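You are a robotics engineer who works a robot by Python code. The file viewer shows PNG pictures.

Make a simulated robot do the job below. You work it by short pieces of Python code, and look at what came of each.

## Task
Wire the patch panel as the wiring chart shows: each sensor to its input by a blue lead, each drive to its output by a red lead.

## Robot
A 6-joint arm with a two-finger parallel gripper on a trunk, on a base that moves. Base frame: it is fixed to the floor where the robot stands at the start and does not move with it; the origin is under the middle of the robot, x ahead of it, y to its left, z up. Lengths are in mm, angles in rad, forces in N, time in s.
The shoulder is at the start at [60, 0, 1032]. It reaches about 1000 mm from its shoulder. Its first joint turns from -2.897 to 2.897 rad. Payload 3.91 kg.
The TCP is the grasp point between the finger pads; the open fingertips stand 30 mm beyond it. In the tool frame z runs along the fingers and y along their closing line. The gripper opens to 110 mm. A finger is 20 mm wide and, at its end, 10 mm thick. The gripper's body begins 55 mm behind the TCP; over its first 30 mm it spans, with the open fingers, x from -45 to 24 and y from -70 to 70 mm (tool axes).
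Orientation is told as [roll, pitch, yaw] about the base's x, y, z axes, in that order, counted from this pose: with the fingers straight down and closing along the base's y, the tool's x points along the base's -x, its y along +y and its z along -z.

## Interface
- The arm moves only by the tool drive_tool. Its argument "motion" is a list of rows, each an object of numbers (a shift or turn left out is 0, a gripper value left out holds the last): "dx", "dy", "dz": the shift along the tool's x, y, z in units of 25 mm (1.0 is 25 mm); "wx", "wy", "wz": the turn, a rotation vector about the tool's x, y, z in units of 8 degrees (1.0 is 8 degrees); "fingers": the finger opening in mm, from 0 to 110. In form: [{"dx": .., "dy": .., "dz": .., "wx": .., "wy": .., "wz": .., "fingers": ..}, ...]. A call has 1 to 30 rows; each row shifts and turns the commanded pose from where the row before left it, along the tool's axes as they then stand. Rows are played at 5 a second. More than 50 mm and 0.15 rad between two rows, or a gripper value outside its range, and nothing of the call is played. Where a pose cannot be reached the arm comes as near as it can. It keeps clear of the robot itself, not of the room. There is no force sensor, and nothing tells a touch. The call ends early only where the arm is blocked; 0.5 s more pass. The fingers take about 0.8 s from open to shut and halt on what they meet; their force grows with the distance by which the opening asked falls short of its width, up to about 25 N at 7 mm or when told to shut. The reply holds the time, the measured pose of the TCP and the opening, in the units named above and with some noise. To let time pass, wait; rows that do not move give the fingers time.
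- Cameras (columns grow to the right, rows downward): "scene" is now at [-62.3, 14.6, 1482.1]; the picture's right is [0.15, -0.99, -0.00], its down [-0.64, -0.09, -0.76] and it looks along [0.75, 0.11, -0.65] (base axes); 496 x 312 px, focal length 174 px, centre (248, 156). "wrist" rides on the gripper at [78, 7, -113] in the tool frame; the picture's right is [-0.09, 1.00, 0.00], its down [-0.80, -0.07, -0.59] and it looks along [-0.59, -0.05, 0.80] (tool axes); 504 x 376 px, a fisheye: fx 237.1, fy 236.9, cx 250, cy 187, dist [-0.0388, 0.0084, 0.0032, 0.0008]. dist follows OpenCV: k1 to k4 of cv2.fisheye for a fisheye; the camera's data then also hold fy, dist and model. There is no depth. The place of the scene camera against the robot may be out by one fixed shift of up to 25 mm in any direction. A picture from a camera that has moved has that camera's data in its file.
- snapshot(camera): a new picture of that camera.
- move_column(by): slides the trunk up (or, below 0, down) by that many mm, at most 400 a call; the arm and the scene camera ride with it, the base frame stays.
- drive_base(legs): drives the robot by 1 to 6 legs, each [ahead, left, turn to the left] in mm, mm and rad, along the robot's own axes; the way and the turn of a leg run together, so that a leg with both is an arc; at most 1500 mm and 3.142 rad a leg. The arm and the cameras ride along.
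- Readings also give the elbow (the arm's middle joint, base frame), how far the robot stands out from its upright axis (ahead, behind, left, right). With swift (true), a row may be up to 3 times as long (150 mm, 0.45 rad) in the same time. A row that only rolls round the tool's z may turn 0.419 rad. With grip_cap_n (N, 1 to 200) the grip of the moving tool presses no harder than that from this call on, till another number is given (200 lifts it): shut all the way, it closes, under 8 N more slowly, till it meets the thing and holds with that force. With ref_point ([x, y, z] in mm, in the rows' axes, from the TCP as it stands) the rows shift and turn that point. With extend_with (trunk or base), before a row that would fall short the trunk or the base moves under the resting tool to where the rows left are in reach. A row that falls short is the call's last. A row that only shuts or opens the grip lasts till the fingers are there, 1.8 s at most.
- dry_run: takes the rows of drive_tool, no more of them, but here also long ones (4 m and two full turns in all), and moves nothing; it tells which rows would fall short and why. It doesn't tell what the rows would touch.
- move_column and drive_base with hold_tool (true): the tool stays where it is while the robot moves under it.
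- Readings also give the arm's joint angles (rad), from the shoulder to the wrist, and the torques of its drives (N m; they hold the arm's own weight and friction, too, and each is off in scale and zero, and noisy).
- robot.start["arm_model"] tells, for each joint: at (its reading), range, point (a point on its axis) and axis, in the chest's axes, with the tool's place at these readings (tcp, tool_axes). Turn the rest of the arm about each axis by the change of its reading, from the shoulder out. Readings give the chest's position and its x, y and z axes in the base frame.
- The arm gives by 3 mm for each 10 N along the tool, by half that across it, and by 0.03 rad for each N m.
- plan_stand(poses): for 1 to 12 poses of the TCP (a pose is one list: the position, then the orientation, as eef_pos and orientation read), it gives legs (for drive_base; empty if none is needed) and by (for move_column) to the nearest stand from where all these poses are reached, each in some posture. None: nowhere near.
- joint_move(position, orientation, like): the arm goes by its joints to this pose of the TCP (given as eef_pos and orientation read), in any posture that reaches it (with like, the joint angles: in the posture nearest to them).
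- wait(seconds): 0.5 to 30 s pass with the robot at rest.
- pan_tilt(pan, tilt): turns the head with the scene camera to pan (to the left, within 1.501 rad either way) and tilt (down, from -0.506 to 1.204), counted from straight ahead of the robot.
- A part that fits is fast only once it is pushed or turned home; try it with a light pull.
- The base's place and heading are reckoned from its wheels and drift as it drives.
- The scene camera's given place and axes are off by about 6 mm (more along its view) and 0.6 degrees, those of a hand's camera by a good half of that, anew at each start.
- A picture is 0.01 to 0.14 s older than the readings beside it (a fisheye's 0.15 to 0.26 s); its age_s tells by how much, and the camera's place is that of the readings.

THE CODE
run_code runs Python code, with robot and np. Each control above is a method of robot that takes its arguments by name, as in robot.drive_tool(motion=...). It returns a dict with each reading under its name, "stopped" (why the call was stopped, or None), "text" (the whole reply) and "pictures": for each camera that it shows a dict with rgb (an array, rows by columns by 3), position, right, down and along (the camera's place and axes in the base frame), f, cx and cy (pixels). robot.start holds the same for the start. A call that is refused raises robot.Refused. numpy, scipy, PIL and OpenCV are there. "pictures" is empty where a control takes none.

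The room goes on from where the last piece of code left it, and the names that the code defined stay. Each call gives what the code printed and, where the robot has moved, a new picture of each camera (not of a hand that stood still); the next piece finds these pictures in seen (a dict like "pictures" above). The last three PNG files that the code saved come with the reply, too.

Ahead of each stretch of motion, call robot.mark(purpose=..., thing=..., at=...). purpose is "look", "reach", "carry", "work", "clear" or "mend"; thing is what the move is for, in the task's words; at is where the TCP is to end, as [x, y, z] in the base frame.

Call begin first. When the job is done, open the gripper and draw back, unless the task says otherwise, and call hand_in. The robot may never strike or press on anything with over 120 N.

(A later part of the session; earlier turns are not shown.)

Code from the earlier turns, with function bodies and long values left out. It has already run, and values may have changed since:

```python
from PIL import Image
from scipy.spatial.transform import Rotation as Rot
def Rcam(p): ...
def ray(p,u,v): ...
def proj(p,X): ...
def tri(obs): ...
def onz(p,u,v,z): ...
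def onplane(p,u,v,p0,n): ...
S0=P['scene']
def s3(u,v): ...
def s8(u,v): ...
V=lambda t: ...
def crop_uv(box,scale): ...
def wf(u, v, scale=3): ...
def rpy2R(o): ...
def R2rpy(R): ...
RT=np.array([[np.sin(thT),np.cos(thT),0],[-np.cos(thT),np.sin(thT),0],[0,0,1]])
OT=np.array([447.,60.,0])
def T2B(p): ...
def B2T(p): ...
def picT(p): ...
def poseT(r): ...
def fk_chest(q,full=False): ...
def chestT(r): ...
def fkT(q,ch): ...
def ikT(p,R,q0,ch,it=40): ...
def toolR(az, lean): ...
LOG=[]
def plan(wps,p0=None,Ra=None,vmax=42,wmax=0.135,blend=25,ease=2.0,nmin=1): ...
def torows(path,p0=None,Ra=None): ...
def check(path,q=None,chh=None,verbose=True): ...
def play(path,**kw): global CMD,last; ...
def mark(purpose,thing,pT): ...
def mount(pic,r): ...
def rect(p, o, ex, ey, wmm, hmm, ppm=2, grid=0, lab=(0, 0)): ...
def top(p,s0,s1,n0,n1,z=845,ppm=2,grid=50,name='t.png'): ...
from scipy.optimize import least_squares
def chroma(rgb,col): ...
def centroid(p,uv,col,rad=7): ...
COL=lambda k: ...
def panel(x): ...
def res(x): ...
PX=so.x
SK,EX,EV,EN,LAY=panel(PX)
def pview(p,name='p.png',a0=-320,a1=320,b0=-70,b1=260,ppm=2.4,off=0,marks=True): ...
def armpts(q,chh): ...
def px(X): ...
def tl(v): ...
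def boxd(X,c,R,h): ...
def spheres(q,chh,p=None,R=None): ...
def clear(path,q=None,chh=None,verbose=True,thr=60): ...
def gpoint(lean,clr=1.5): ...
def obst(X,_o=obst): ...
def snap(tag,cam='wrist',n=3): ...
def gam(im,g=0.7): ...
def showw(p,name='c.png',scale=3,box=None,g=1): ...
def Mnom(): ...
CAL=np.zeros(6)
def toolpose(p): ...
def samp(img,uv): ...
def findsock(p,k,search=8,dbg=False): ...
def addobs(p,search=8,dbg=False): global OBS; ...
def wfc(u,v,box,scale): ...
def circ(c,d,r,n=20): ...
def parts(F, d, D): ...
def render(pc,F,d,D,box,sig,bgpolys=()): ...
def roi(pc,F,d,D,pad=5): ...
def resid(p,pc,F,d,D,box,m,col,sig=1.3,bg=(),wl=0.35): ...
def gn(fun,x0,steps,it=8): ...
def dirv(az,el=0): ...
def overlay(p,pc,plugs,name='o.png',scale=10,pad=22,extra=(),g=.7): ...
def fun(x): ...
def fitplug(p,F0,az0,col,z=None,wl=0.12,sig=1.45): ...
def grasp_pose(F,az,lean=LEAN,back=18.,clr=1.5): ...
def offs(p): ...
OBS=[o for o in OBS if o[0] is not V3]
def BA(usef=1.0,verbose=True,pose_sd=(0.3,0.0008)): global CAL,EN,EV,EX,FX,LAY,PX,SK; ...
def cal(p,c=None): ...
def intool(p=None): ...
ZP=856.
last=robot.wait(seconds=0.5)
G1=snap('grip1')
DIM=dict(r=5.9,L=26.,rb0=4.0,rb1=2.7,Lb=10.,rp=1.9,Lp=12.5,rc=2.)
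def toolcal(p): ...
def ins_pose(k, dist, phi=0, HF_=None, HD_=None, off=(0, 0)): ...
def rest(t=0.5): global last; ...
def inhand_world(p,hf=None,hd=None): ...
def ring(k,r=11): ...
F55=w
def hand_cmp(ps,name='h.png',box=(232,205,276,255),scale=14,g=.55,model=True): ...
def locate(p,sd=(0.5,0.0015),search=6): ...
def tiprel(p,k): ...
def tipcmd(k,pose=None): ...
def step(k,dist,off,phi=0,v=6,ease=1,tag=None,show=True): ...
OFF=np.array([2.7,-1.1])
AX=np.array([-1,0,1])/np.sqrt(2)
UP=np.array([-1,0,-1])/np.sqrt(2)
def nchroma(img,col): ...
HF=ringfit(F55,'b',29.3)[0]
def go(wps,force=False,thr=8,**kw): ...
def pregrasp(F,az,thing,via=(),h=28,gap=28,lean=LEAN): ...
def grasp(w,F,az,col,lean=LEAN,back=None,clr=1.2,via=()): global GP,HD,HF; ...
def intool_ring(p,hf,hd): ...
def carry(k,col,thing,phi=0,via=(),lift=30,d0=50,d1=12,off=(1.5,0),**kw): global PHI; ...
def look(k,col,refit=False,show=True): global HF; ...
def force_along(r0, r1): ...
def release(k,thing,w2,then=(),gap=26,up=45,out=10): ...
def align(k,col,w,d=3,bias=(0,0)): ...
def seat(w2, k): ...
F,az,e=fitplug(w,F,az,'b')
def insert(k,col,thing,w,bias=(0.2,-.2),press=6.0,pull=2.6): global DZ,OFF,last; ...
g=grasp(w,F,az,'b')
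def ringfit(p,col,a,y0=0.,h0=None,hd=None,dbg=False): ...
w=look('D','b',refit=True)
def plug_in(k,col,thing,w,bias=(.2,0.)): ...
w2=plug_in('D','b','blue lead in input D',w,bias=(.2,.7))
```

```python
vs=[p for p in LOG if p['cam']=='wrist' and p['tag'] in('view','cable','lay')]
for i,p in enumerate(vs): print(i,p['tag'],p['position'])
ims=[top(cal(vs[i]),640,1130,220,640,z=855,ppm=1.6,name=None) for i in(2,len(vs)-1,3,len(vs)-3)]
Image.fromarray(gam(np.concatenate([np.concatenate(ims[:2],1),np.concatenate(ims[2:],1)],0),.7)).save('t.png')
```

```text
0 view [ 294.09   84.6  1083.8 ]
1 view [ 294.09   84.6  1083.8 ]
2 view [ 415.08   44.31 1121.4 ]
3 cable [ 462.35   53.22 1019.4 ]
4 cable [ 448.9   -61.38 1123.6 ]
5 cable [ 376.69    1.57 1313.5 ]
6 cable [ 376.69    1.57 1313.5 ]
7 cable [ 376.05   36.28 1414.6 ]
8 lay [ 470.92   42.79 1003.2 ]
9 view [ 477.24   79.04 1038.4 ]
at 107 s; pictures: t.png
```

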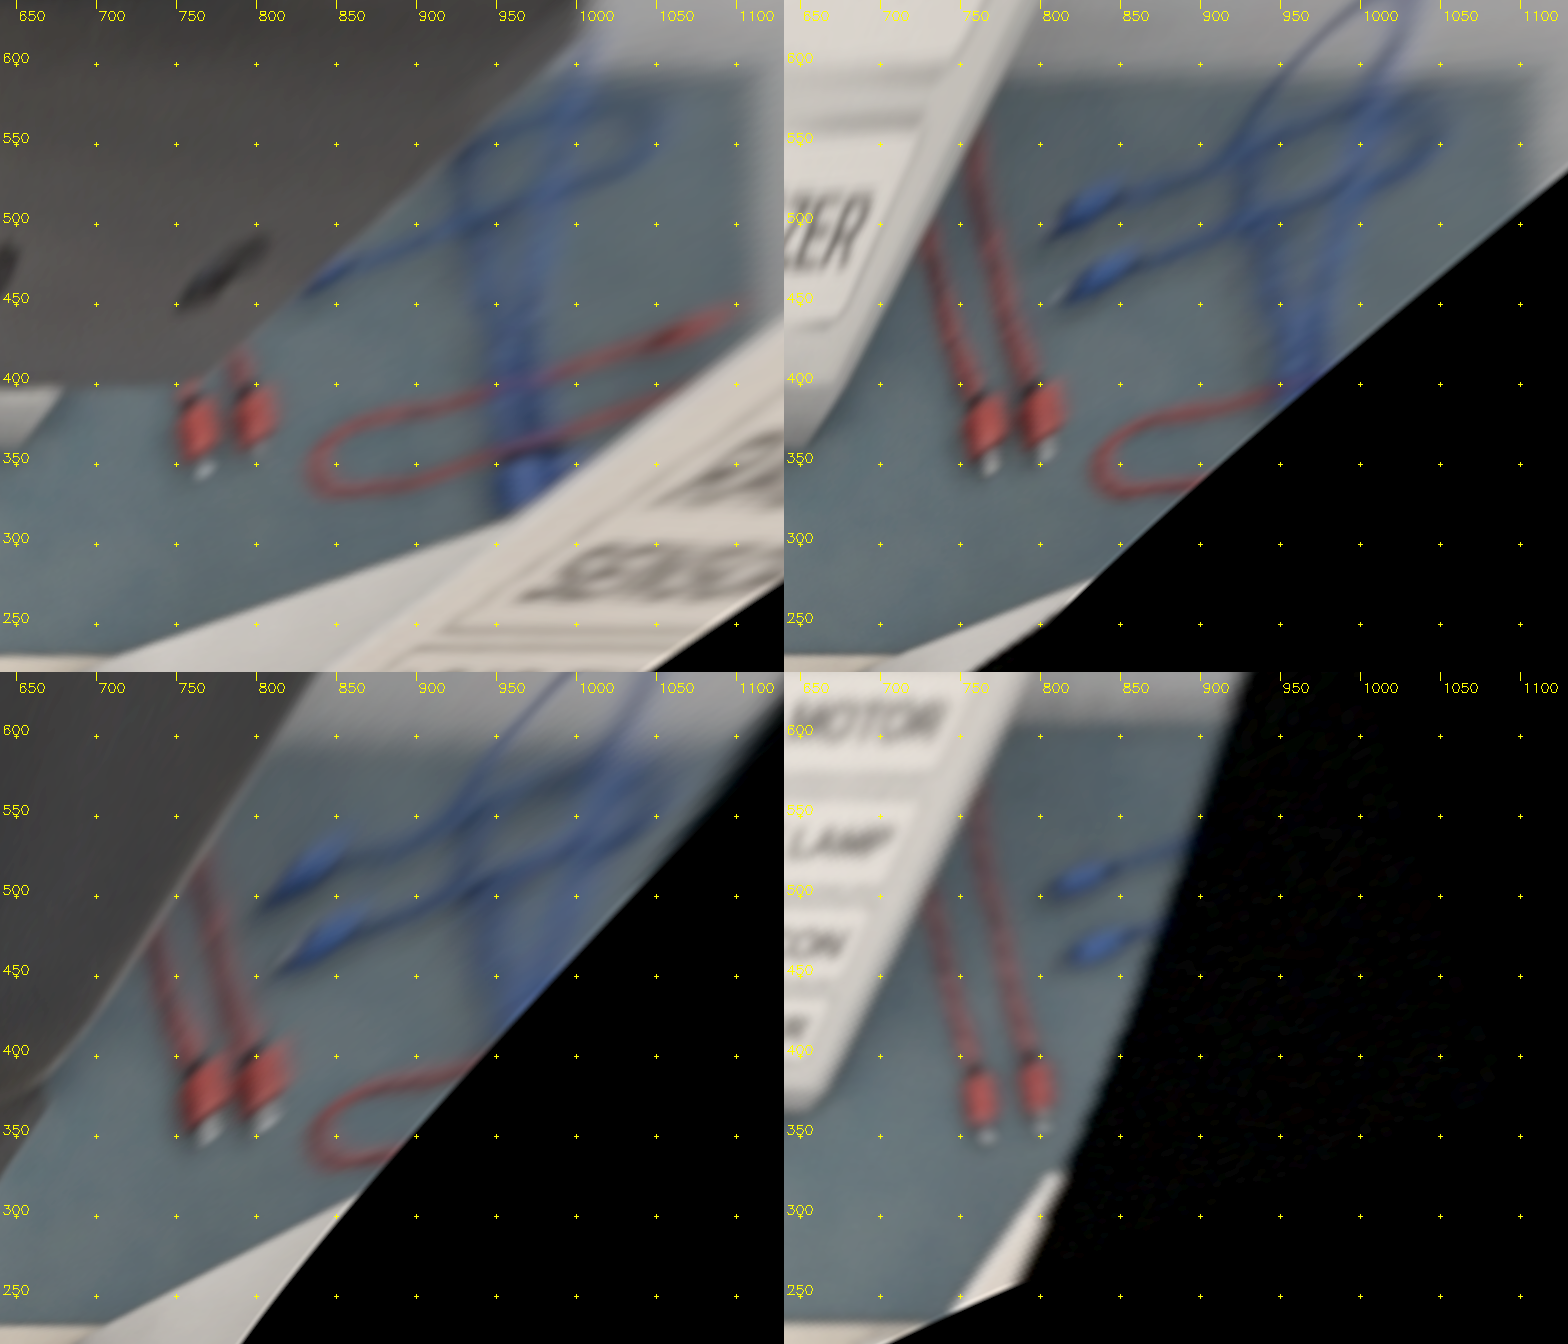

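```python
for z in(750,800,850): print(z,onz(S0,*s3(678,765),z),onz(S0,*s3(886,800),z),onz(S0,*s3(640,930),z))
print(last['stands out'],last['robot x, y, heading'],chestT(last)[0])
def obst(X,_o=obst):
    d=_o(X); d['wall']=597-X[:,1]; return d
tests={'b4a':([820,455],197),'b4b':([815,503],197),'b5a':([965,325],275),'r4a':([765,360],280),'r4b':([800,368],280),'r5a':([1085,440],15),'r5b':([1090,400],15),
       'r1':([100,50],250),'r2':([240,50],177),'b2':([160,195],185),'b3':([620,260],27),'mid':([450,280],95),'mid2':([450,120],270)}
HF0=HF.copy()
def solve(p,R,chh,seeds):
    best=None
    az=np.arctan2(*(chh[1].T@(p-chh[0]))[1::-1])
    for q5,q6,q7 in seeds:
        q,e=ikT(p,R,[-az,.7,0,1.2,q5,q6,q7],chh,60)
        if e<1e-3 and q[5]>0:
            X,rad,nm=spheres(q,chh,p,R);c=min(((d-rad).min(),k,nm[(d-rad).argmin()]) for k,d in obst(X).items() if k!='table')
            if best is None or c[0]>best[1][0]: best=(q,c)
    return best
seeds=[(0,.9,0),(.8,1.2,-2.2),(-.8,1.2,2.2),(0,1.7,2.8),(0,1.7,-2.8)]
for (bs,bn,bz) in[(650,-250,1120),(700,-250,1120),(750,-250,1120)]:
    chh=(np.array([bs,bn,bz]),chestT(last)[1]);print('--',bs,bn,bz)
    for k,(F_,a) in tests.items():
        b=solve(*grasp_pose(np.r_[F_,ZP],a,back=19.5),chh,seeds);print(k,None if b is None else (b[0],round(b[1][0]),b[1][1:]))
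    for k in('s4','s1','A','S','d5','d1'):
        b=solve(*ins_pose(k,-14),chh,seeds[:1]);print(k,None if b is None else (b[0],round(b[1][0]),b[1][1:]))
```

```text
750 [186.91 140.26 750.  ] [ 185.62 -124.52  750.  ] [ 22.98 140.7  750.  ]
800 [169.89 131.68 800.  ] [ 168.69 -115.02  800.  ] [ 17.16 132.09 800.  ]
850 [152.87 123.1  850.  ] [ 151.76 -105.52  850.  ] [ 11.33 123.47 850.  ]
[766.0, 280.0, 280.0, 280.0] [614.2, -444.8, 1.034] [ 396.11 -357.16 1031.1 ]
-- 650 -250 1120
b4a (array([ 0.37,  1.58,  0.  ,  0.13,  0.63,  1.92, -2.19]), -26, ('chart', 'upper'))
b4b None
b5a (array([ 0.3 ,  1.54,  0.  ,  0.4 , -0.31,  1.92,  2.73]), -14, ('chart', 'upper'))
r4a (array([ 0.01,  1.46,  0.  ,  0.56, -0.15,  1.89,  2.95]), -49, ('panel', 'wrist'))
r4b (array([ 0.05,  1.49,  0.  ,  0.48, -0.19,  1.93,  2.9 ]), -14, ('panel', 'wrist'))
r5a (array([ 0.38,  1.28,  0.  ,  1.16, -1.35,  0.61,  2.04]), -7, ('chart', 'elbow'))
r5b (array([ 0.43,  1.23,  0.  ,  1.31, -1.52,  0.56,  2.2 ]), -4, ('chart', 'elbow'))
r1 (array([-0.97,  1.24,  0.  ,  0.92,  0.78,  1.33, -2.18]), 93, ('cab', 'body'))
r2 (array([-0.72,  0.98,  0.  ,  1.88,  2.04,  0.62, -2.78]), 146, ('strut', 'elbow'))
b2 (array([-0.72,  1.07,  0.  ,  1.34,  1.29,  0.65, -2.02]), 97, ('panel', 'body'))
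b3 (array([-0.52,  1.04,  0.  ,  1.95, -1.39,  0.8 ,  2.93]), 52, ('chart', 'body'))
mid None
mid2 (array([-0.53,  1.11,  0.  ,  1.37,  0.36,  1.38, -2.84]), 50, ('panel', 'cam'))
s4 (array([-0.85,  1.1 ,  0.  ,  0.92, -0.33,  0.9 ,  1.  ]), 39, ('panel', 'body'))
s1 (array([-0.79,  1.09,  0.  ,  0.58, -0.26,  1.22,  0.83]), 53, ('panel', 'body'))
A (array([-0.65,  0.9 ,  0.  ,  0.95, -0.24,  1.01,  0.73]), 53, ('panel', 'body'))
S (array([-0.65,  0.95,  0.  ,  1.43, -0.43,  0.51,  0.98]), 39, ('panel', 'body'))
d5 (array([-0.44,  0.88,  0.  ,  1.6 , -0.4 ,  0.37,  0.78]), 39, ('panel', 'body'))
d1 (array([-0.4 ,  0.75,  0.  ,  1.22, -0.17,  0.85,  0.47]), 53, ('panel', 'body'))
-- 700 -250 1120
b4a (array([ 0.3 ,  1.5 ,  0.  ,  0.31,  0.63,  1.8 , -2.2 ]), -3, ('chart', 'upper'))
b4b None
b5a (array([ 0.24,  1.48,  0.  ,  0.54, -0.25,  1.87,  2.81]), 5, ('chart', 'upper'))
r4a None
r4b (array([-0.02,  1.47,  0.  ,  0.52, -0.13,  1.92,  2.97]), -14, ('panel', 'wrist'))
r5a (array([ 0.31,  1.25,  0.  ,  1.24, -1.38,  0.64,  2.14]), 2, ('chart', 'elbow'))
r5b (array([ 0.36,  1.2 ,  0.  ,  1.38, -1.54,  0.6 ,  2.3 ]), 6, ('chart', 'elbow'))
r1 (array([-1.01,  1.31,  0.  ,  0.75,  0.78,  1.38, -2.08]), 93, ('cab', 'body'))
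r2 (array([-0.82,  0.98,  0.  ,  1.78,  2.04,  0.55, -2.66]), 130, ('strut', 'elbow'))
b2 (array([-0.79,  1.1 ,  0.  ,  1.24,  1.24,  0.62, -1.88]), 97, ('panel', 'body'))
b3 (array([-0.65,  1.06,  0.  ,  1.86, -1.21,  0.84,  2.85]), 52, ('chart', 'body'))
mid None
mid2 (array([-0.6 ,  1.13,  0.  ,  1.3 ,  0.4 ,  1.42, -2.77]), 50, ('panel', 'cam'))
s4 (array([-0.89,  1.18,  0.  ,  0.74, -0.32,  1.01,  1.02]), 39, ('panel', 'body'))
s1 (array([-0.84,  1.21,  0.  ,  0.33, -0.26,  1.36,  0.84]), 53, ('panel', 'body'))
A (array([-0.71,  0.97,  0.  ,  0.83, -0.25,  1.09,  0.78]), 53, ('panel', 'body'))
S (array([-0.72,  0.99,  0.  ,  1.34, -0.41,  0.58,  1.02]), 39, ('panel', 'body'))
d5 (array([-0.53,  0.9 ,  0.  ,  1.54, -0.42,  0.42,  0.87]), 39, ('panel', 'body'))
d1 (array([-0.48,  0.78,  0.  ,  1.17, -0.2 ,  0.88,  0.56]), 53, ('panel', 'body'))
-- 750 -250 1120
b4a (array([ 0.24,  1.45,  0.  ,  0.43,  0.65,  1.71, -2.19]), 14, ('chart', 'upper'))
b4b (array([ 0.22,  1.61,  0.  ,  0.06,  0.69,  1.86, -2.04]), -41, ('chart', 'upper'))
b5a (array([ 0.17,  1.43,  0.  ,  0.63, -0.2 ,  1.84,  2.89]), 19, ('chart', 'upper'))
r4a None
r4b None
r5a (array([ 0.23,  1.23,  0.  ,  1.3 , -1.37,  0.68,  2.22]), 9, ('chart', 'elbow'))
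r5b (array([ 0.27,  1.18,  0.  ,  1.45, -1.53,  0.64,  2.37]), 13, ('chart', 'elbow'))
r1 (array([-1.05,  1.39,  0.  ,  0.55,  0.77,  1.44, -1.97]), 93, ('cab', 'body'))
r2 (array([-0.92,  1.  ,  0.  ,  1.66,  1.99,  0.47, -2.5 ]), 113, ('strut', 'elbow'))
b2 (array([-0.87,  1.15,  0.  ,  1.13,  1.16,  0.59, -1.73]), 97, ('panel', 'body'))
b3 (array([-0.75,  1.08,  0.  ,  1.76, -1.06,  0.9 ,  2.77]), 52, ('chart', 'body'))
mid (array([-0.67,  1.04,  0.  ,  1.91, -2.45,  0.63,  2.97]), 20, ('chart', 'wrist'))
mid2 (array([-0.67,  1.16,  0.  ,  1.2 ,  0.45,  1.46, -2.7 ]), 50, ('panel', 'cam'))
s4 (array([-0.94,  1.29,  0.  ,  0.51, -0.31,  1.14,  1.02]), 39, ('panel', 'body'))
s1 None
A (array([-0.77,  1.05,  0.  ,  0.67, -0.26,  1.17,  0.82]), 53, ('panel', 'body'))
S (array([-0.78,  1.04,  0.  ,  1.22, -0.4 ,  0.66,  1.05]), 39, ('panel', 'body'))
d5 (array([-0.61,  0.93,  0.  ,  1.47, -0.42,  0.48,  0.94]), 39, ('panel', 'body'))
d1 (array([-0.55,  0.82,  0.  ,  1.1 , -0.22,  0.93,  0.64]), 53, ('panel', 'body'))
at 107 s; pictures: none, as the robot has not moved
```

```python
def hand_for(lean):
    l=np.radians(lean);hd=np.array([-np.cos(l),0,np.sin(l)]);return gpoint(lean,1.2)+20*hd,hd
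far={'b4a':([820,455],197),'b4b':([815,503],197),'b5a':([965,325],275),'r4a':([765,360],280),'r4b':([800,368],280),'r5a':([1085,440],15)}
for (bs,bn,bz) in[(680,-225,1120),(730,-225,1120),(780,-225,1120),(830,-225,1120)]:
    chh=(np.array([bs,bn,bz]),chestT(last)[1]);print('--',bs,bn,bz)
    for k,(F_,a) in far.items():
        b=solve(*grasp_pose(np.r_[F_,ZP],a,lean=30,back=19.5),chh,seeds);print(k,None if b is None else (b[0].round(1).tolist(),round(b[1][0]),b[1][1:]))
    for k,ln in(('s4',30),('s3',45),('s2',30),('s2',45),('s1',45),('A',30)):
        hf,hd=hand_for(ln);b=solve(*ins_pose(k,-19,0,hf,hd),chh,seeds[:1]);print(k,ln,None if b is None else (round(b[0][3],2),round(b[1][0])),end='; ')
    print()
```

```text
-- 680 -225 1120
b4a ([0.3, 1.3, 0.0, 0.6, 0.4, 1.5, -2.3], 27, ('wall', 'wrist'))
b4b ([0.3, 1.4, 0.0, 0.4, 0.4, 1.6, -2.2], -15, ('wall', 'wrist'))
b5a ([0.3, 1.3, 0.0, 0.9, -0.2, 1.5, 2.8], 54, ('chart', 'elbow'))
r4a ([-0.0, 1.2, 0.0, 1.0, -0.1, 1.5, 3.0], -41, ('panel', 'wrist'))
r4b ([0.0, 1.3, 0.0, 0.9, -0.1, 1.5, 3.0], -6, ('panel', 'wrist'))
r5a ([0.4, 1.2, 0.0, 1.2, -0.8, 0.6, 1.6], 27, ('strut', 'elbow'))
s4 30 (np.float64(0.63), 11); s3 45 (np.float64(0.81), 35); s2 30 (np.float64(0.36), 11); s2 45 (np.float64(0.7), 35); s1 45 (np.float64(0.56), 51); A 30 (np.float64(0.68), 43); 
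-- 730 -225 1120
b4a ([0.2, 1.3, 0.0, 0.7, 0.5, 1.4, -2.2], 29, ('wall', 'wrist'))
b4b ([0.2, 1.4, 0.0, 0.5, 0.5, 1.5, -2.2], -13, ('wall', 'wrist'))
b5a ([0.2, 1.2, 0.0, 1.0, -0.2, 1.4, 2.9], 57, ('strut', 'elbow'))
r4a None
r4b None
r5a ([0.3, 1.2, 0.0, 1.2, -0.9, 0.6, 1.7], 37, ('strut', 'elbow'))
s4 30 (np.float64(0.39), 11); s3 45 (np.float64(0.6), 35); s2 30 None; s2 45 (np.float64(0.47), 35); s1 45 (np.float64(0.29), 51); A 30 (np.float64(0.52), 43); 
-- 780 -225 1120
b4a ([0.1, 1.3, 0.0, 0.8, 0.5, 1.4, -2.2], 32, ('wall', 'wrist'))
b4b ([0.1, 1.4, 0.0, 0.6, 0.5, 1.5, -2.1], -10, ('wall', 'wrist'))
b5a ([0.2, 1.2, 0.0, 1.0, -0.1, 1.4, 2.9], 58, ('strut', 'elbow'))
r4a None
r4b None
r5a ([0.2, 1.1, 0.0, 1.3, -0.9, 0.6, 1.8], 45, ('strut', 'elbow'))
s4 30 None; s3 45 (np.float64(0.31), 35); s2 30 None; s2 45 (np.float64(0.08), 35); s1 45 None; A 30 (np.float64(0.29), 43); 
-- 830 -225 1120
b4a ([0.1, 1.2, 0.0, 0.8, 0.5, 1.3, -2.1], 36, ('wall', 'wrist'))
b4b ([0.1, 1.3, 0.0, 0.6, 0.5, 1.4, -2.1], -7, ('wall', 'wrist'))
b5a ([0.1, 1.2, 0.0, 1.1, -0.1, 1.4, 3.0], 58, ('strut', 'elbow'))
r4a None
r4b None
r5a ([0.1, 1.1, 0.0, 1.4, -0.9, 0.6, 1.9], 49, ('chart', 'elbow'))
s4 30 None; s3 45 None; s2 30 None; s2 45 None; s1 45 None; A 30 None;
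at 107 s; pictures: none, as the robot has not moved
```

```python
def obst(X,_o=obst):
    d=_o(X);q=X-PX[:3]
    d['panel']=np.maximum.reduce([q@EN,np.abs(q@EX)-308,X[:,2]-1112,352-X[:,1],X[:,1]-560]);return d
far={'b4a':([820,455],197,33),'b5a':([965,325],270,33),'r4b':([800,368],258,33),'r5a':([1085,440],15,33),'b2':([160,195],185,45),'b3':([620,260],27,45),'mid':([450,280],95,38),'midL':([350,130],180,45),'midR':([520,150],0,45),'mid2':([450,120],270,45),'r1':([100,50],250,45),'r2':([240,50],177,45)}
for (bs,bn,bz) in[(670,-225,1031),(670,-225,1075),(670,-225,1120)]:
    chh=(np.array([bs,bn,bz]),chestT(last)[1]);print('--',bs,bn,bz)
    for k,(F_,a,ln) in far.items():
        b=solve(*grasp_pose(np.r_[F_,ZP],a,lean=ln,back=19.5),chh,seeds+[(1.8,.5,-2.2),(-1.8,.5,2.2)]);print(k,None if b is None else (b[0].round(1).tolist(),round(b[1][0]),b[1][1:]))
    for k,ln in(('s4',33),('s2',33),('s1',45),('A',33),('d5',45),('S',45)):
        hf,hd=hand_for(ln);b=solve(*ins_pose(k,-19,0,hf,hd),chh,seeds[:1]);print(k,ln,None if b is None else (float(round(b[0][3],2)),round(b[1][0])),end='; ')
    print()
```

```text
-- 670 -225 1031
b4a ([0.3, 1.2, 0.0, 0.6, 0.5, 1.7, -2.2], -1, ('chart', 'upper'))
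b5a ([0.3, 1.2, 0.0, 0.8, -0.2, 1.7, 2.8], 13, ('chart', 'upper'))
r4b None
r5a ([0.4, 1.1, 0.0, 1.2, -0.8, 0.7, 1.5], -4, ('strut', 'elbow'))
b2 ([-0.8, 0.9, 0.0, 1.4, 1.2, 0.6, -1.8], 97, ('panel', 'body'))
b3 ([-0.6, 0.8, 0.0, 2.0, -1.1, 0.9, 2.7], 52, ('chart', 'body'))
mid ([-0.5, 0.7, 0.0, 2.1, -2.5, 0.4, 2.8], 24, ('chart', 'wrist'))
midL ([-0.5, 0.7, 0.0, 1.9, 1.4, 0.7, -2.3], 29, ('chart', 'wrist'))
midR ([-1.0, 0.9, 0.0, 1.8, -0.5, 1.2, 2.8], 126, ('chart', 'body'))
mid2 ([-0.6, 0.9, 0.0, 1.4, 0.4, 1.5, -2.8], 50, ('panel', 'cam'))
r1 ([-1.0, 1.1, 0.0, 1.0, 0.8, 1.4, -2.1], 93, ('cab', 'body'))
r2 ([-0.9, 0.7, 0.0, 1.9, 1.8, 0.5, -2.4], 126, ('strut', 'elbow'))
s4 33 (0.65, 16); s2 33 (0.31, 16); s1 45 (0.42, 51); A 33 (0.61, 45); d5 45 (1.59, 35); S 45 (1.42, 35); 
-- 670 -225 1075
b4a ([0.3, 1.3, 0.0, 0.6, 0.5, 1.6, -2.3], 20, ('chart', 'upper'))
b5a ([0.3, 1.3, 0.0, 0.8, -0.2, 1.6, 2.8], 32, ('strut', 'elbow'))
r4b None
r5a ([0.4, 1.1, 0.0, 1.2, -0.8, 0.6, 1.6], 10, ('strut', 'elbow'))
b2 ([-0.8, 1.0, 0.0, 1.4, 1.2, 0.6, -1.9], 97, ('panel', 'body'))
b3 ([-0.6, 0.9, 0.0, 2.0, -1.2, 0.8, 2.8], 52, ('chart', 'body'))
mid ([-0.5, 0.8, 0.0, 2.1, -2.6, 0.5, 3.0], 22, ('chart', 'wrist'))
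midL ([-0.5, 0.8, 0.0, 1.9, 1.6, 0.7, -2.5], 29, ('chart', 'wrist'))
midR ([-1.0, 1.0, 0.0, 1.8, -0.5, 1.1, 2.9], 126, ('chart', 'body'))
mid2 ([-0.6, 1.0, 0.0, 1.4, 0.4, 1.4, -2.8], 50, ('panel', 'cam'))
r1 ([-1.0, 1.2, 0.0, 0.9, 0.8, 1.3, -2.1], 93, ('cab', 'body'))
r2 ([-0.8, 0.8, 0.0, 1.9, 2.0, 0.5, -2.6], 129, ('strut', 'elbow'))
s4 33 (0.69, 16); s2 33 (0.41, 16); s1 45 (0.53, 51); A 33 (0.7, 45); d5 45 (1.63, 35); S 45 (1.45, 35); 
-- 670 -225 1120
b4a ([0.3, 1.4, 0.0, 0.6, 0.5, 1.6, -2.3], 23, ('wall', 'wrist'))
b5a ([0.3, 1.3, 0.0, 0.8, -0.2, 1.6, 2.8], 46, ('strut', 'elbow'))
r4b None
r5a ([0.4, 1.2, 0.0, 1.2, -0.9, 0.6, 1.7], 23, ('strut', 'elbow'))
b2 ([-0.8, 1.1, 0.0, 1.4, 1.3, 0.6, -2.0], 97, ('panel', 'body'))
b3 ([-0.6, 1.0, 0.0, 2.0, -1.3, 0.8, 3.0], 52, ('chart', 'body'))
mid None
midL ([-0.4, 1.0, 0.0, 1.9, 1.7, 0.7, -2.7], 30, ('chart', 'wrist'))
midR ([-1.0, 1.1, 0.0, 1.7, -0.5, 1.1, 2.9], 126, ('chart', 'body'))
mid2 ([-0.6, 1.1, 0.0, 1.4, 0.4, 1.3, -2.8], 50, ('panel', 'cam'))
r1 ([-1.0, 1.2, 0.0, 0.9, 0.8, 1.3, -2.1], 93, ('cab', 'body'))
r2 ([-0.8, 1.0, 0.0, 1.9, 2.2, 0.6, -2.8], 143, ('strut', 'elbow'))
s4 33 (0.72, 16); s2 33 (0.48, 16); s1 45 (0.61, 51); A 33 (0.77, 45); d5 45 (1.65, 35); S 45 (1.47, 35);
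at 107 s; pictures: none, as the robot has not moved
```

```python
w=release('D','blue lead in input D',w2,[(np.array([450,230,1130.]),toolR(105,15),30)])
showw(w,g=.8);top(cal(w),100,700,60,400,z=855,ppm=2.5);PREDRIVE=w
```

```text
rows 10 ik 0.0002 {'panel': (42, 'body', 0)}
t 109.8 at [ 453.36  230.4  1130.8 ] err [3.36 0.4  0.8 ] rot err deg [-0.12  0.26 -0.1 ] gap 30.0 q [-0.014, 0.426, 0.0, 1.312, 0.077, 1.152, -0.288]
at 110 s; pictures: scene, wrist, c.png, t.png
```

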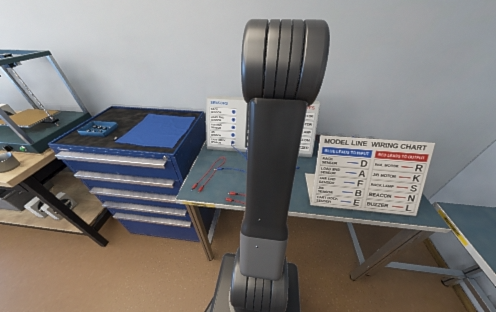

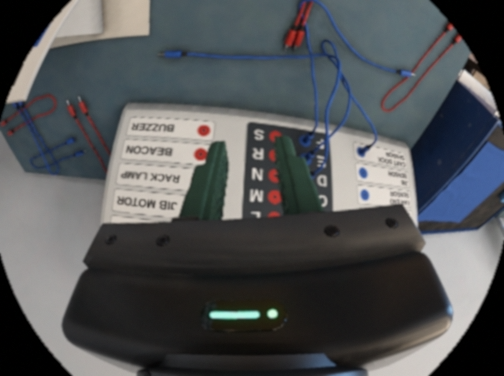

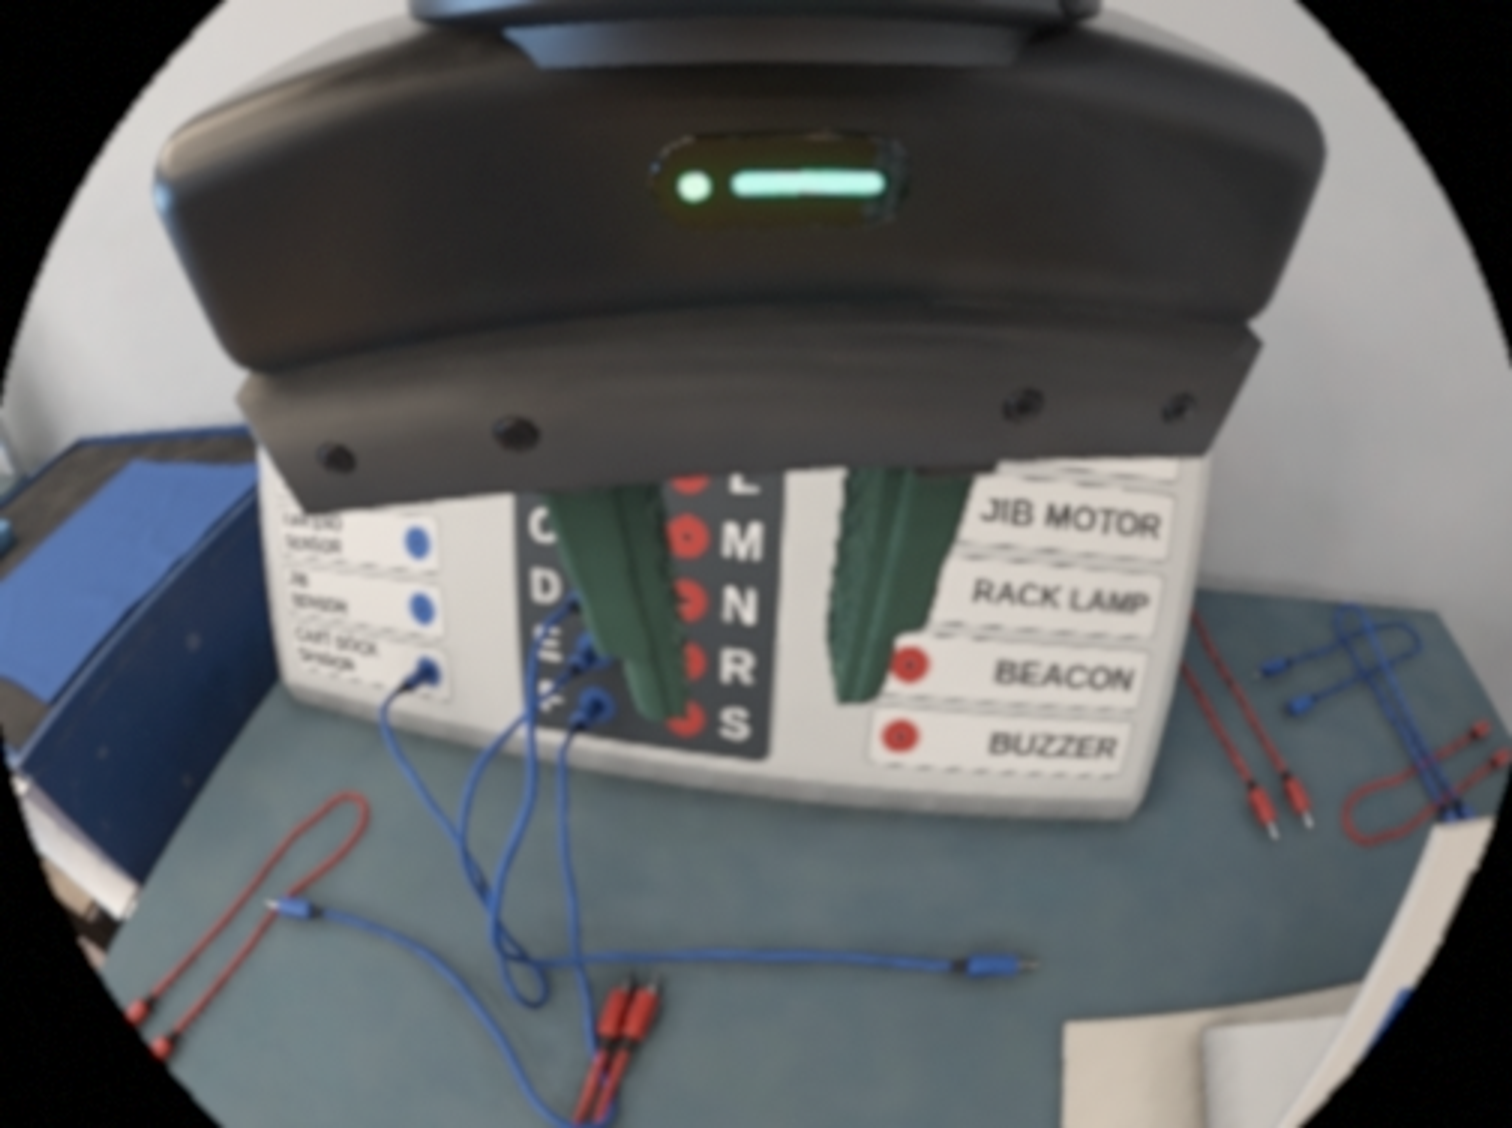

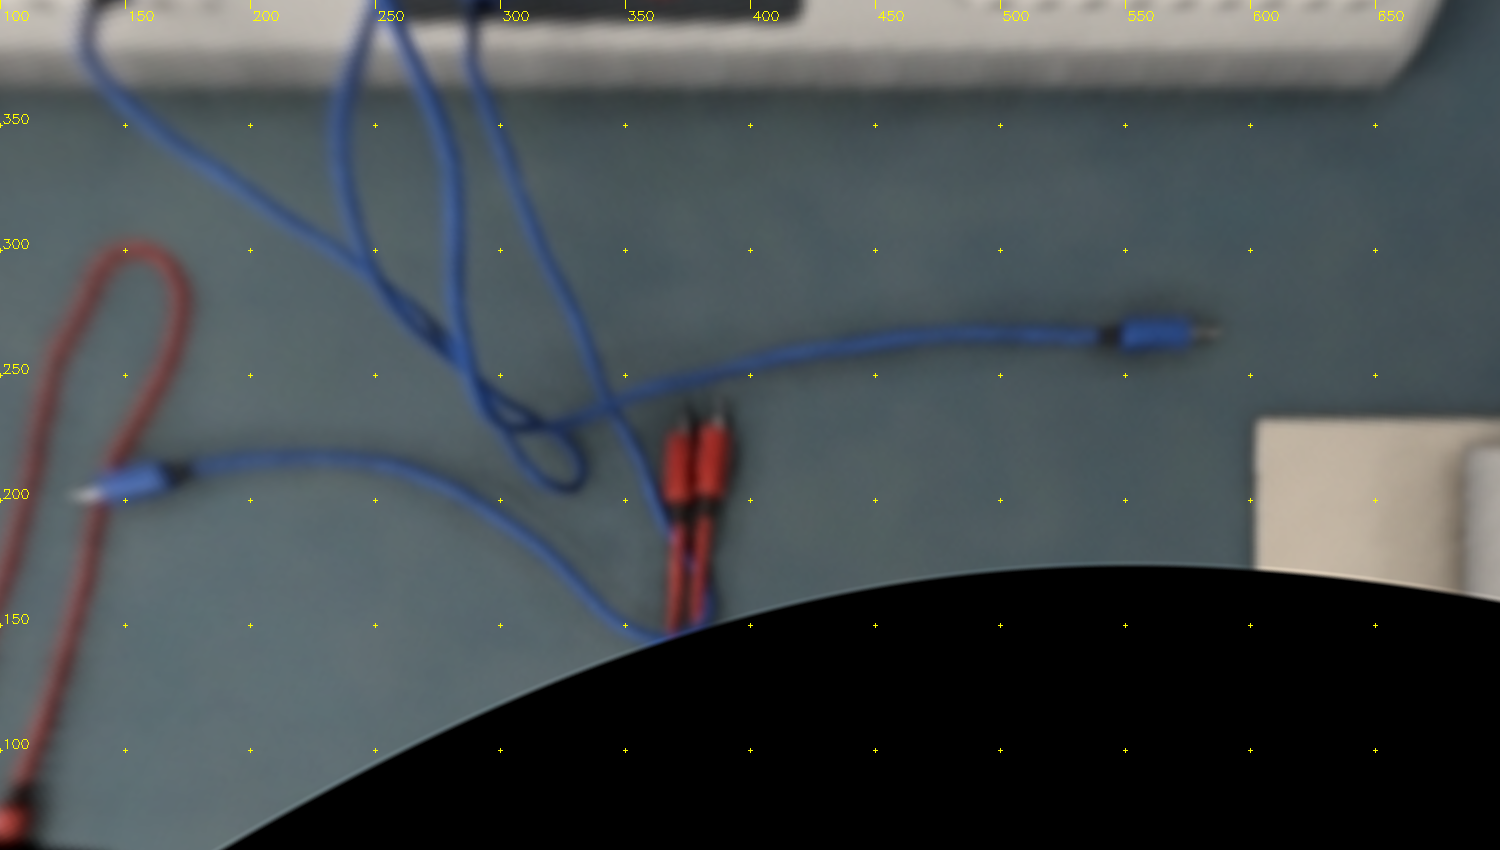

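```python
so=BA(verbose=True)
mark('reach','blue lead behind the chart',[727,363,1216])
last=robot.move_column(by=85);print(last['eef_pos'],last['stopped'],last['trunk travel left (down, up)'])
last=robot.drive_base(legs=[[138,-271,0]]);print(last['text'])
rest();CMD=poseT(last);print(CMD[0],chestT(last)[0])
w=snap('drv');showw(w,g=.8)
```

```text
rms 0.46 n 30
panel [348.59 379.61 904.29] [ 0.23 24.92  0.04] [ 27.04  35.03 149.68   2.68  43.15  -0.13] sd [0.23 0.3  0.61]
cal [-0.42  1.64  5.58] [-0.5   0.09  0.09] sd [0.22 0.56 0.42] [0.04 0.06 0.05]
fing [ 1.29 -0.29  9.4 ] [0.27 1.01 0.2 ]
pose res [('D', [0.8, -0.6, 0.4]), ('D', [0.8, -0.6, 0.4]), ('D', [-0.4, 1.3, 0.4]), ('D', [0.3, -0.6, -0.2]), ('view', [0.2, -0.3, 0.4])]
[952.5, 38.0, 1217.6] None [-532.0, 8.0]
clock: 114.2
eef_pos: [1258.2, 18.2, 1215.8]
orientation: [0.005, -0.261, 1.318]
finger_gap: 30.0
joint angles: [-0.016, 0.428, 0.0, 1.306, 0.075, 1.157, -0.284]
joint torques: [0.65, -16.32, 0.45, -9.41, -0.98, -0.19, -0.03]
elbow: [1019.4, -305.3, 1525.0]
trunk travel left (down, up): [-530.0, 10.0]
robot x, y, heading: [920.7, -474.0, 1.04]
stands out: [624.0, 280.0, 280.0, 280.0]
chest position: [923.4, -469.6, 1114.8]
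chest axes: [[0.5059, 0.8626, -0.0011], [-0.8626, 0.5059, 0.0002], [0.0007, 0.0009, 1.0]]
head pan, tilt: [0.148, 0.707]
[ 725.89  364.29 1215.9 ] [ 675.78 -225.31 1114.8 ]
at 115 s; pictures: scene, wrist, c.png
```

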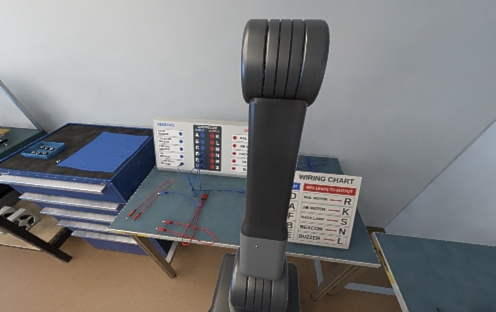

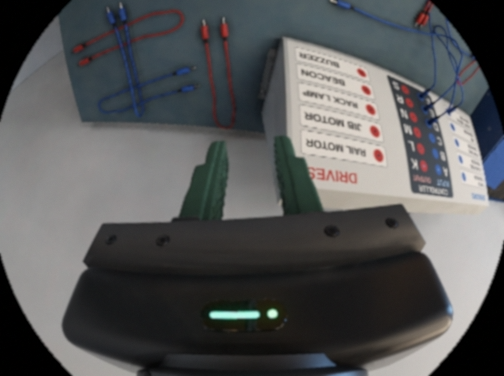

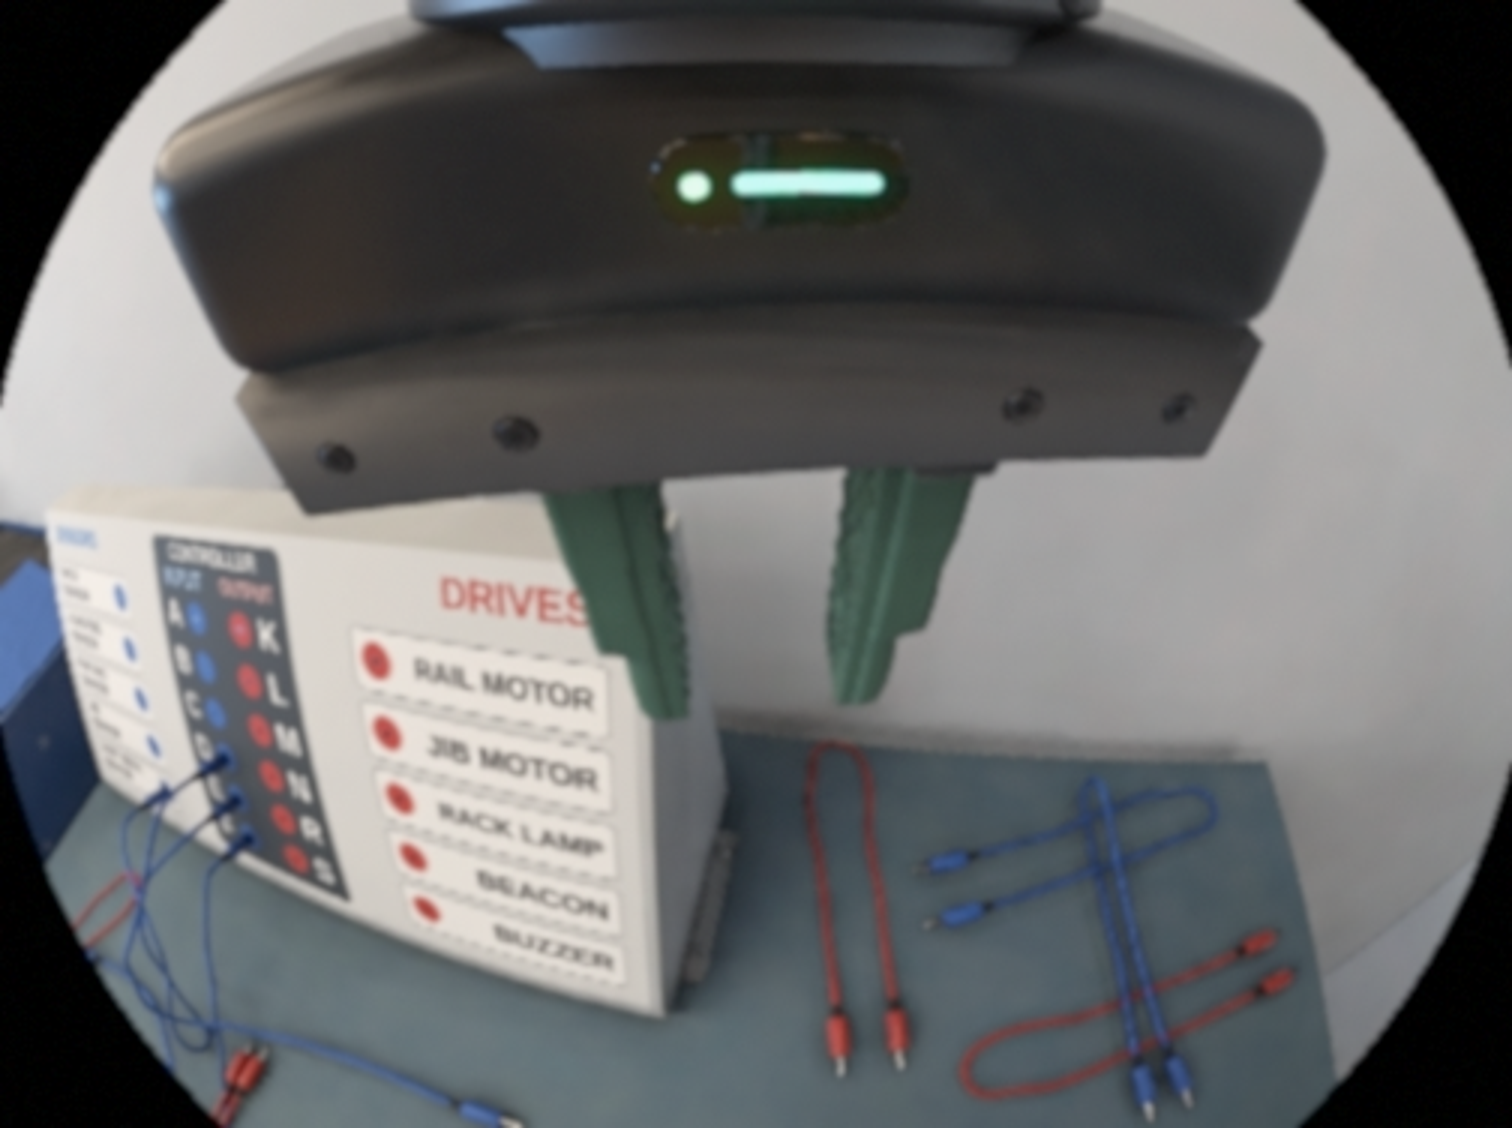

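```python
def shiftpic(p,x):
    # planar correction about the robot: x = ds, dn, dtheta
    c0=chestT(last)[0]*[1,1,0];Rz=Rot.from_rotvec([0,0,x[2]]).as_matrix();q=dict(p)
    q['position']=Rz@(p['position']-c0)+c0+[x[0],x[1],0]
    for k in('right','down','along'): q[k]=Rz@p[k]
    return q
def reanchor(ps,sd=(15,15,.02)):
    global RT,OT,CMD
    data=[(p,np.array([SK[o[1]] for o in OBS if o[0] is p]),np.array([o[2] for o in OBS if o[0] is p])) for p in ps]
    def fun(x):
        out=[x[:3]/sd]
        for i,(p,X,uv) in enumerate(data):
            e=x[3+6*i:9+6*i];out+=[((proj(cal(shiftpic(p,x),CAL+e),X)-uv)/.15).ravel(),e[:3]/.6,e[3:]/.0012]
        return np.concatenate(out)
    f=least_squares(fun,np.zeros(3+6*len(ps)),x_scale='jac',loss='soft_l1',f_scale=2);x=f.x
    print('shift',x[:2],np.degrees(x[2]),'rms',np.sqrt(np.mean(f.fun**2)),'sd',np.sqrt(np.diag(np.linalg.inv(f.jac.T@f.jac)))[:3]*[1,1,57.3])
    c0=chestT(last)[0]*[1,1,0];Rz=Rot.from_rotvec([0,0,x[2]]).as_matrix();t=c0+[x[0],x[1],0]-Rz@c0
    for i,p in enumerate(ps):
        q=shiftpic(p,x)
        for k in('position','right','down','along'): p[k]=q[k]
        p['dpose']=x[3+6*i:9+6*i];p['cmd']=(Rz@p['cmd'][0]+t,Rz@p['cmd'][1])
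    RT=RT@Rz.T;OT=OT-RT@t;CMD=(Rz@CMD[0]+t,Rz@CMD[1])
w['psd']=(0.6,0.0012);print(addobs(w,16))
reanchor([w]);print(addobs(w,6));DRV=w
top(cal(w),640,1130,270,640,z=855,ppm=3.2);showw(w,'d.png',9,(295,240,445,376),.7)
```

```text
{'C': [-1.4, -0.6], 'B': [-1.7, -0.5], 'A': [-1.6, -0.3], 'R': [-0.9, -0.5], 'N': [-0.8, -0.5], 'M': [-0.7, -0.4], 'L': [-1.0, -0.3], 'K': [-1.1, 0.1], 'd5': [0.5, -0.7], 'd4': [0.5, -0.2], 'd3': [0.4, -0.2], 'd2': [0.3, 0.0], 'd1': [0.4, -0.0]}
shift [-4.01  0.34] -0.19218758983179063 rms 0.4646028204024892 sd [1.32 0.91 0.11]
{'C': [0.0, 0.0], 'B': [-0.1, -0.0], 'A': [-0.1, -0.0], 'S': [0.8, 0.2], 'R': [0.4, 0.4], 'N': [0.1, 0.2], 'M': [-0.1, -0.1], 'L': [-0.1, 0.0], 'K': [-0.2, 0.1], 'd5': [0.1, -0.2], 'd4': [0.1, -0.0], 'd3': [-0.0, -0.1], 'd2': [-0.1, 0.0], 's1': [-0.2, 0.1], 'd1': [0.1, -0.1]}
at 115 s; pictures: t.png, d.png
```

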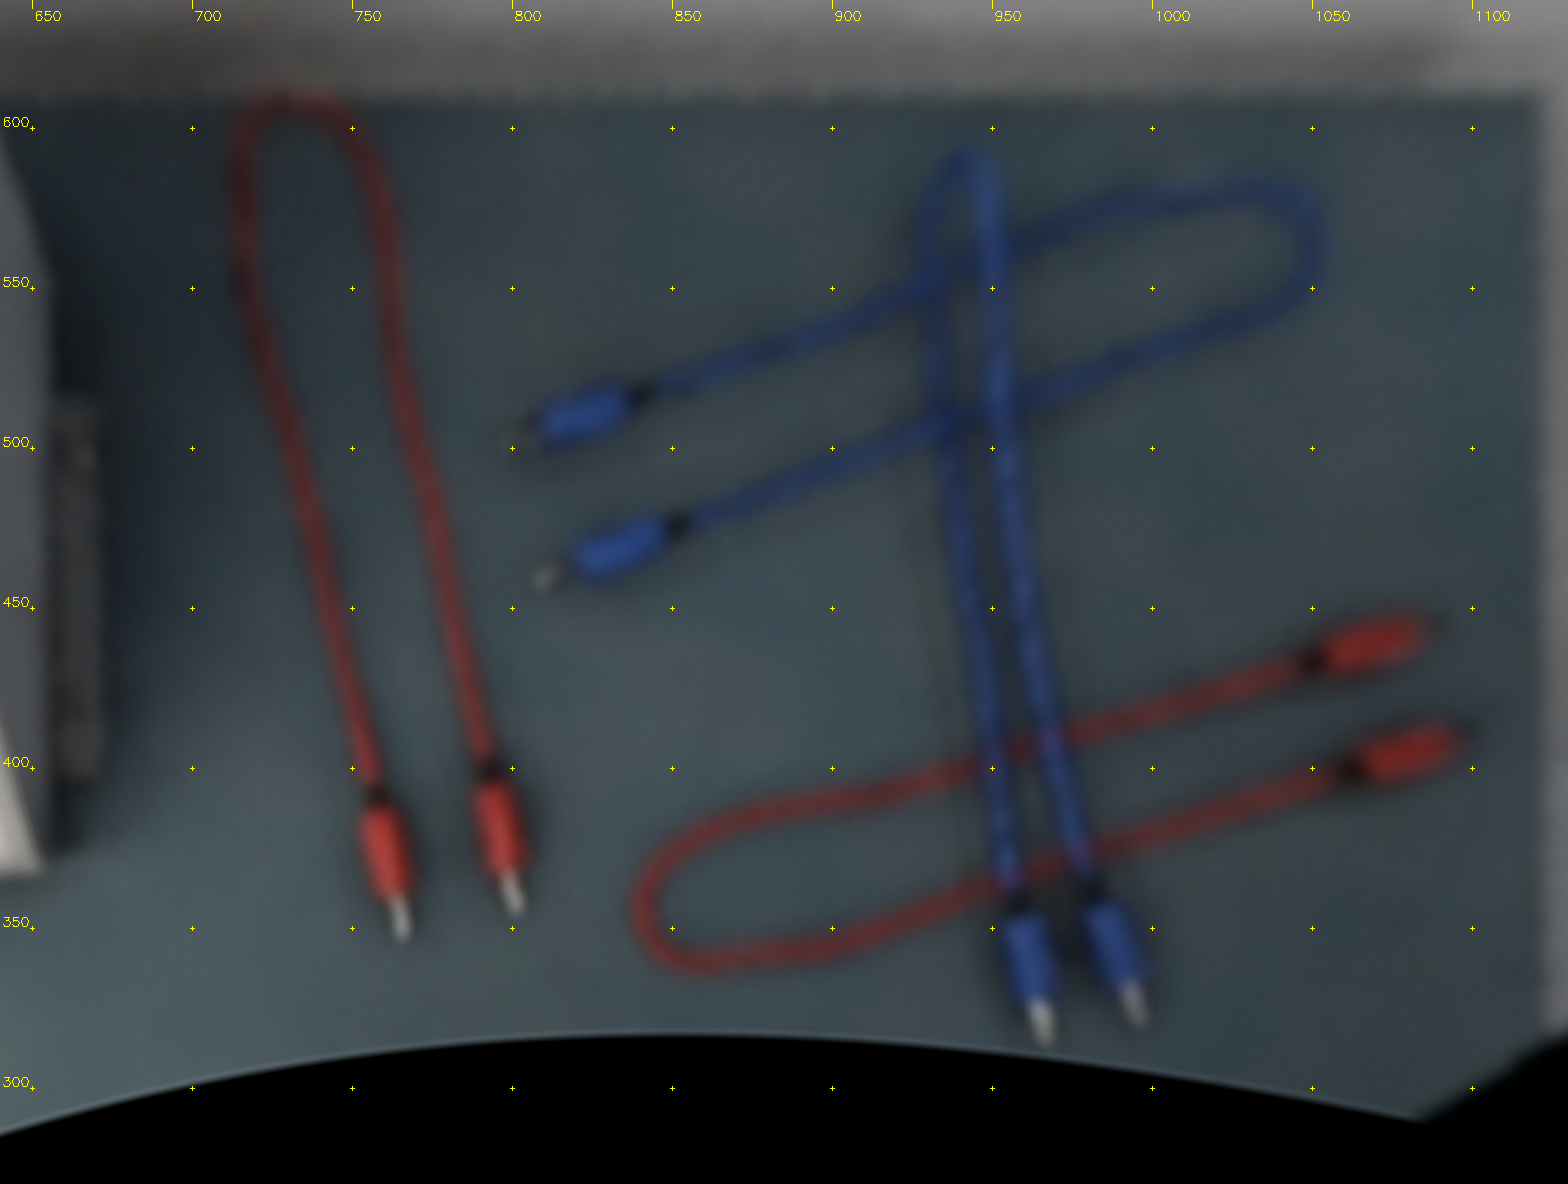

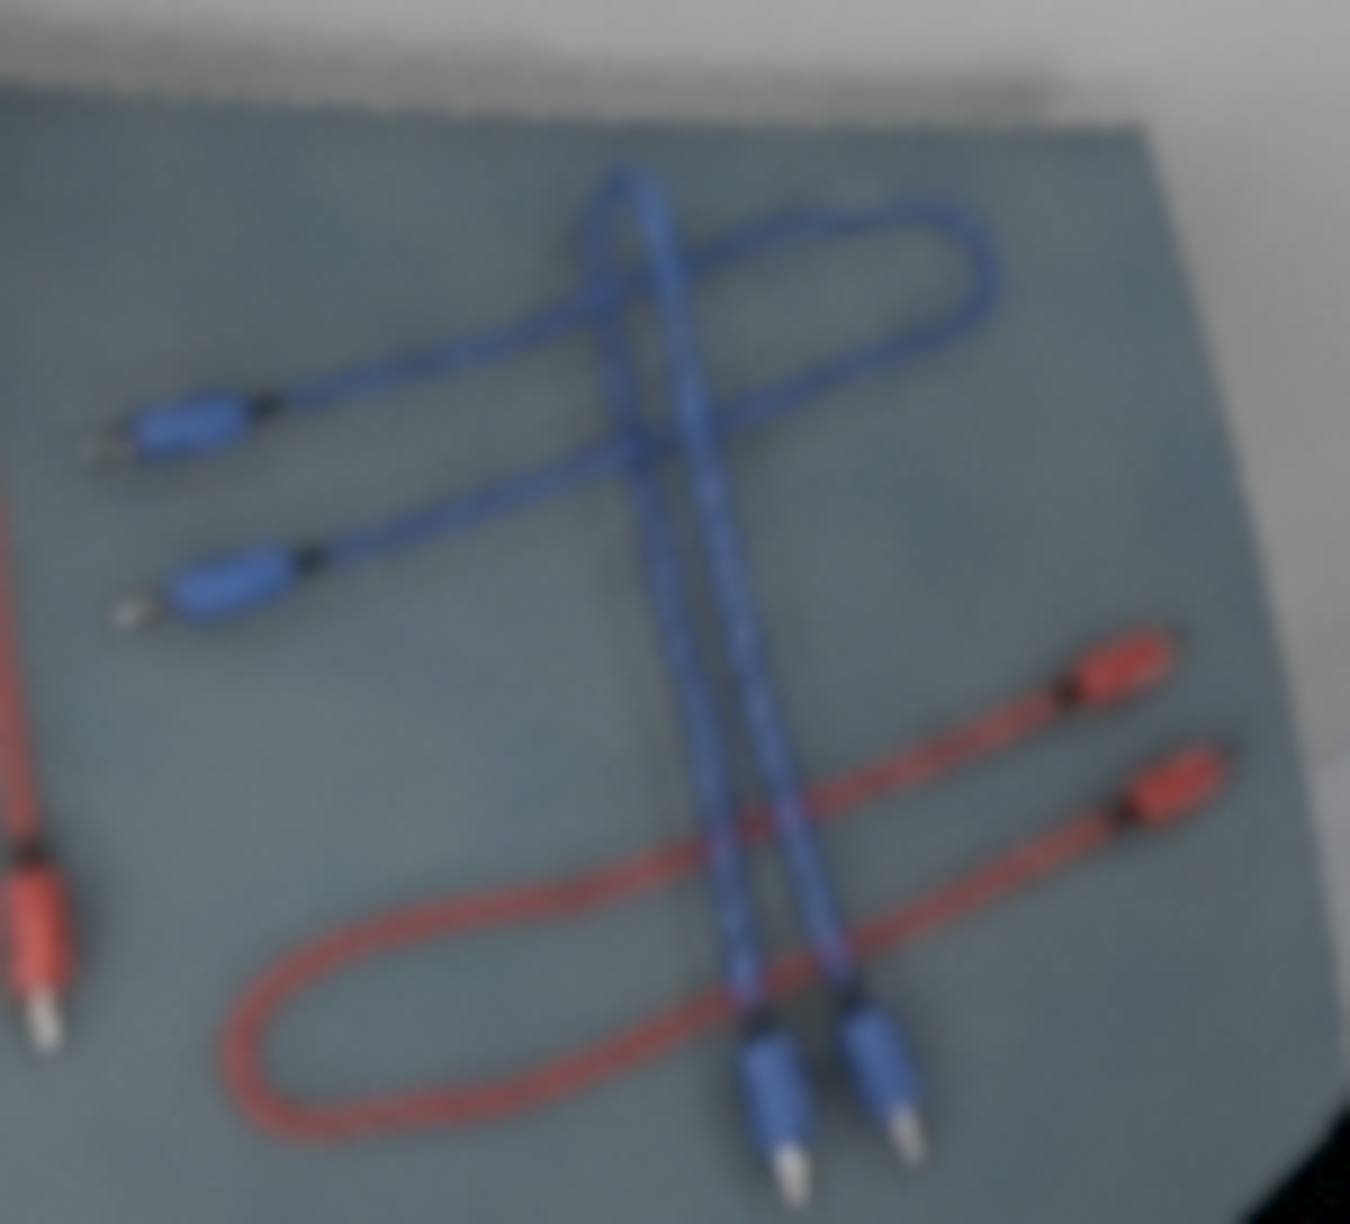

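```python
def obst(X,_o=obst):
    d=_o(X); d['wall']=610-X[:,1]; return d
Fa,aza,e=fitplug(DRV,[963,327],279,'b');print(Fa,aza,e)
F,az,e=fitplug(DRV,[991,333],286,'b');print(F,az,e)
print('lateral gap at G',np.cross(dirv(az),(Fa-20*dirv(aza))-(F-20*dirv(az)))[2])
LN=33
gp,gR=grasp_pose(F,az,lean=LN,back=19.5,clr=1.2)
via=[(np.array([830,370,1150.]),toolR(45,12),20),(np.array([930,365,1040.]),toolR(-20,20),20)]
path=plan(via+[(gp+[0,0,28],gR,20)])+[(gp,gR,None)];qs,_,_=clear(path,thr=80)
print(robot.dry_run(motion=torows(path)[:30])['text'])
```

```text
[963.66 328.65 856.  ] 282.6626397680972 7.608066816099473
[987.26 332.09 856.  ] 265.65959903002886 7.998913426590437
lateral gap at G -29.11619459139133
rows 29 ik err 0.0001 max dq [0.02 0.05 0.   0.07 0.04 0.06 0.15] 
 qmin [-0.01  0.43  0.    0.68 -0.39  1.04 -0.25] 
 qmax [0.37 1.36 0.   1.35 0.07 1.69 2.87] 
 qend [ 0.37  1.36  0.    0.68 -0.16  1.65  2.87]
 clear {'chart': (37, 'upper', 28), 'strut': (38, 'elbow', 28), 'table': (61, 'cam', 28), 'wall': (69, 'wrist', 27)}
every row is in reach
at 115 s; pictures: scene, wrist
```

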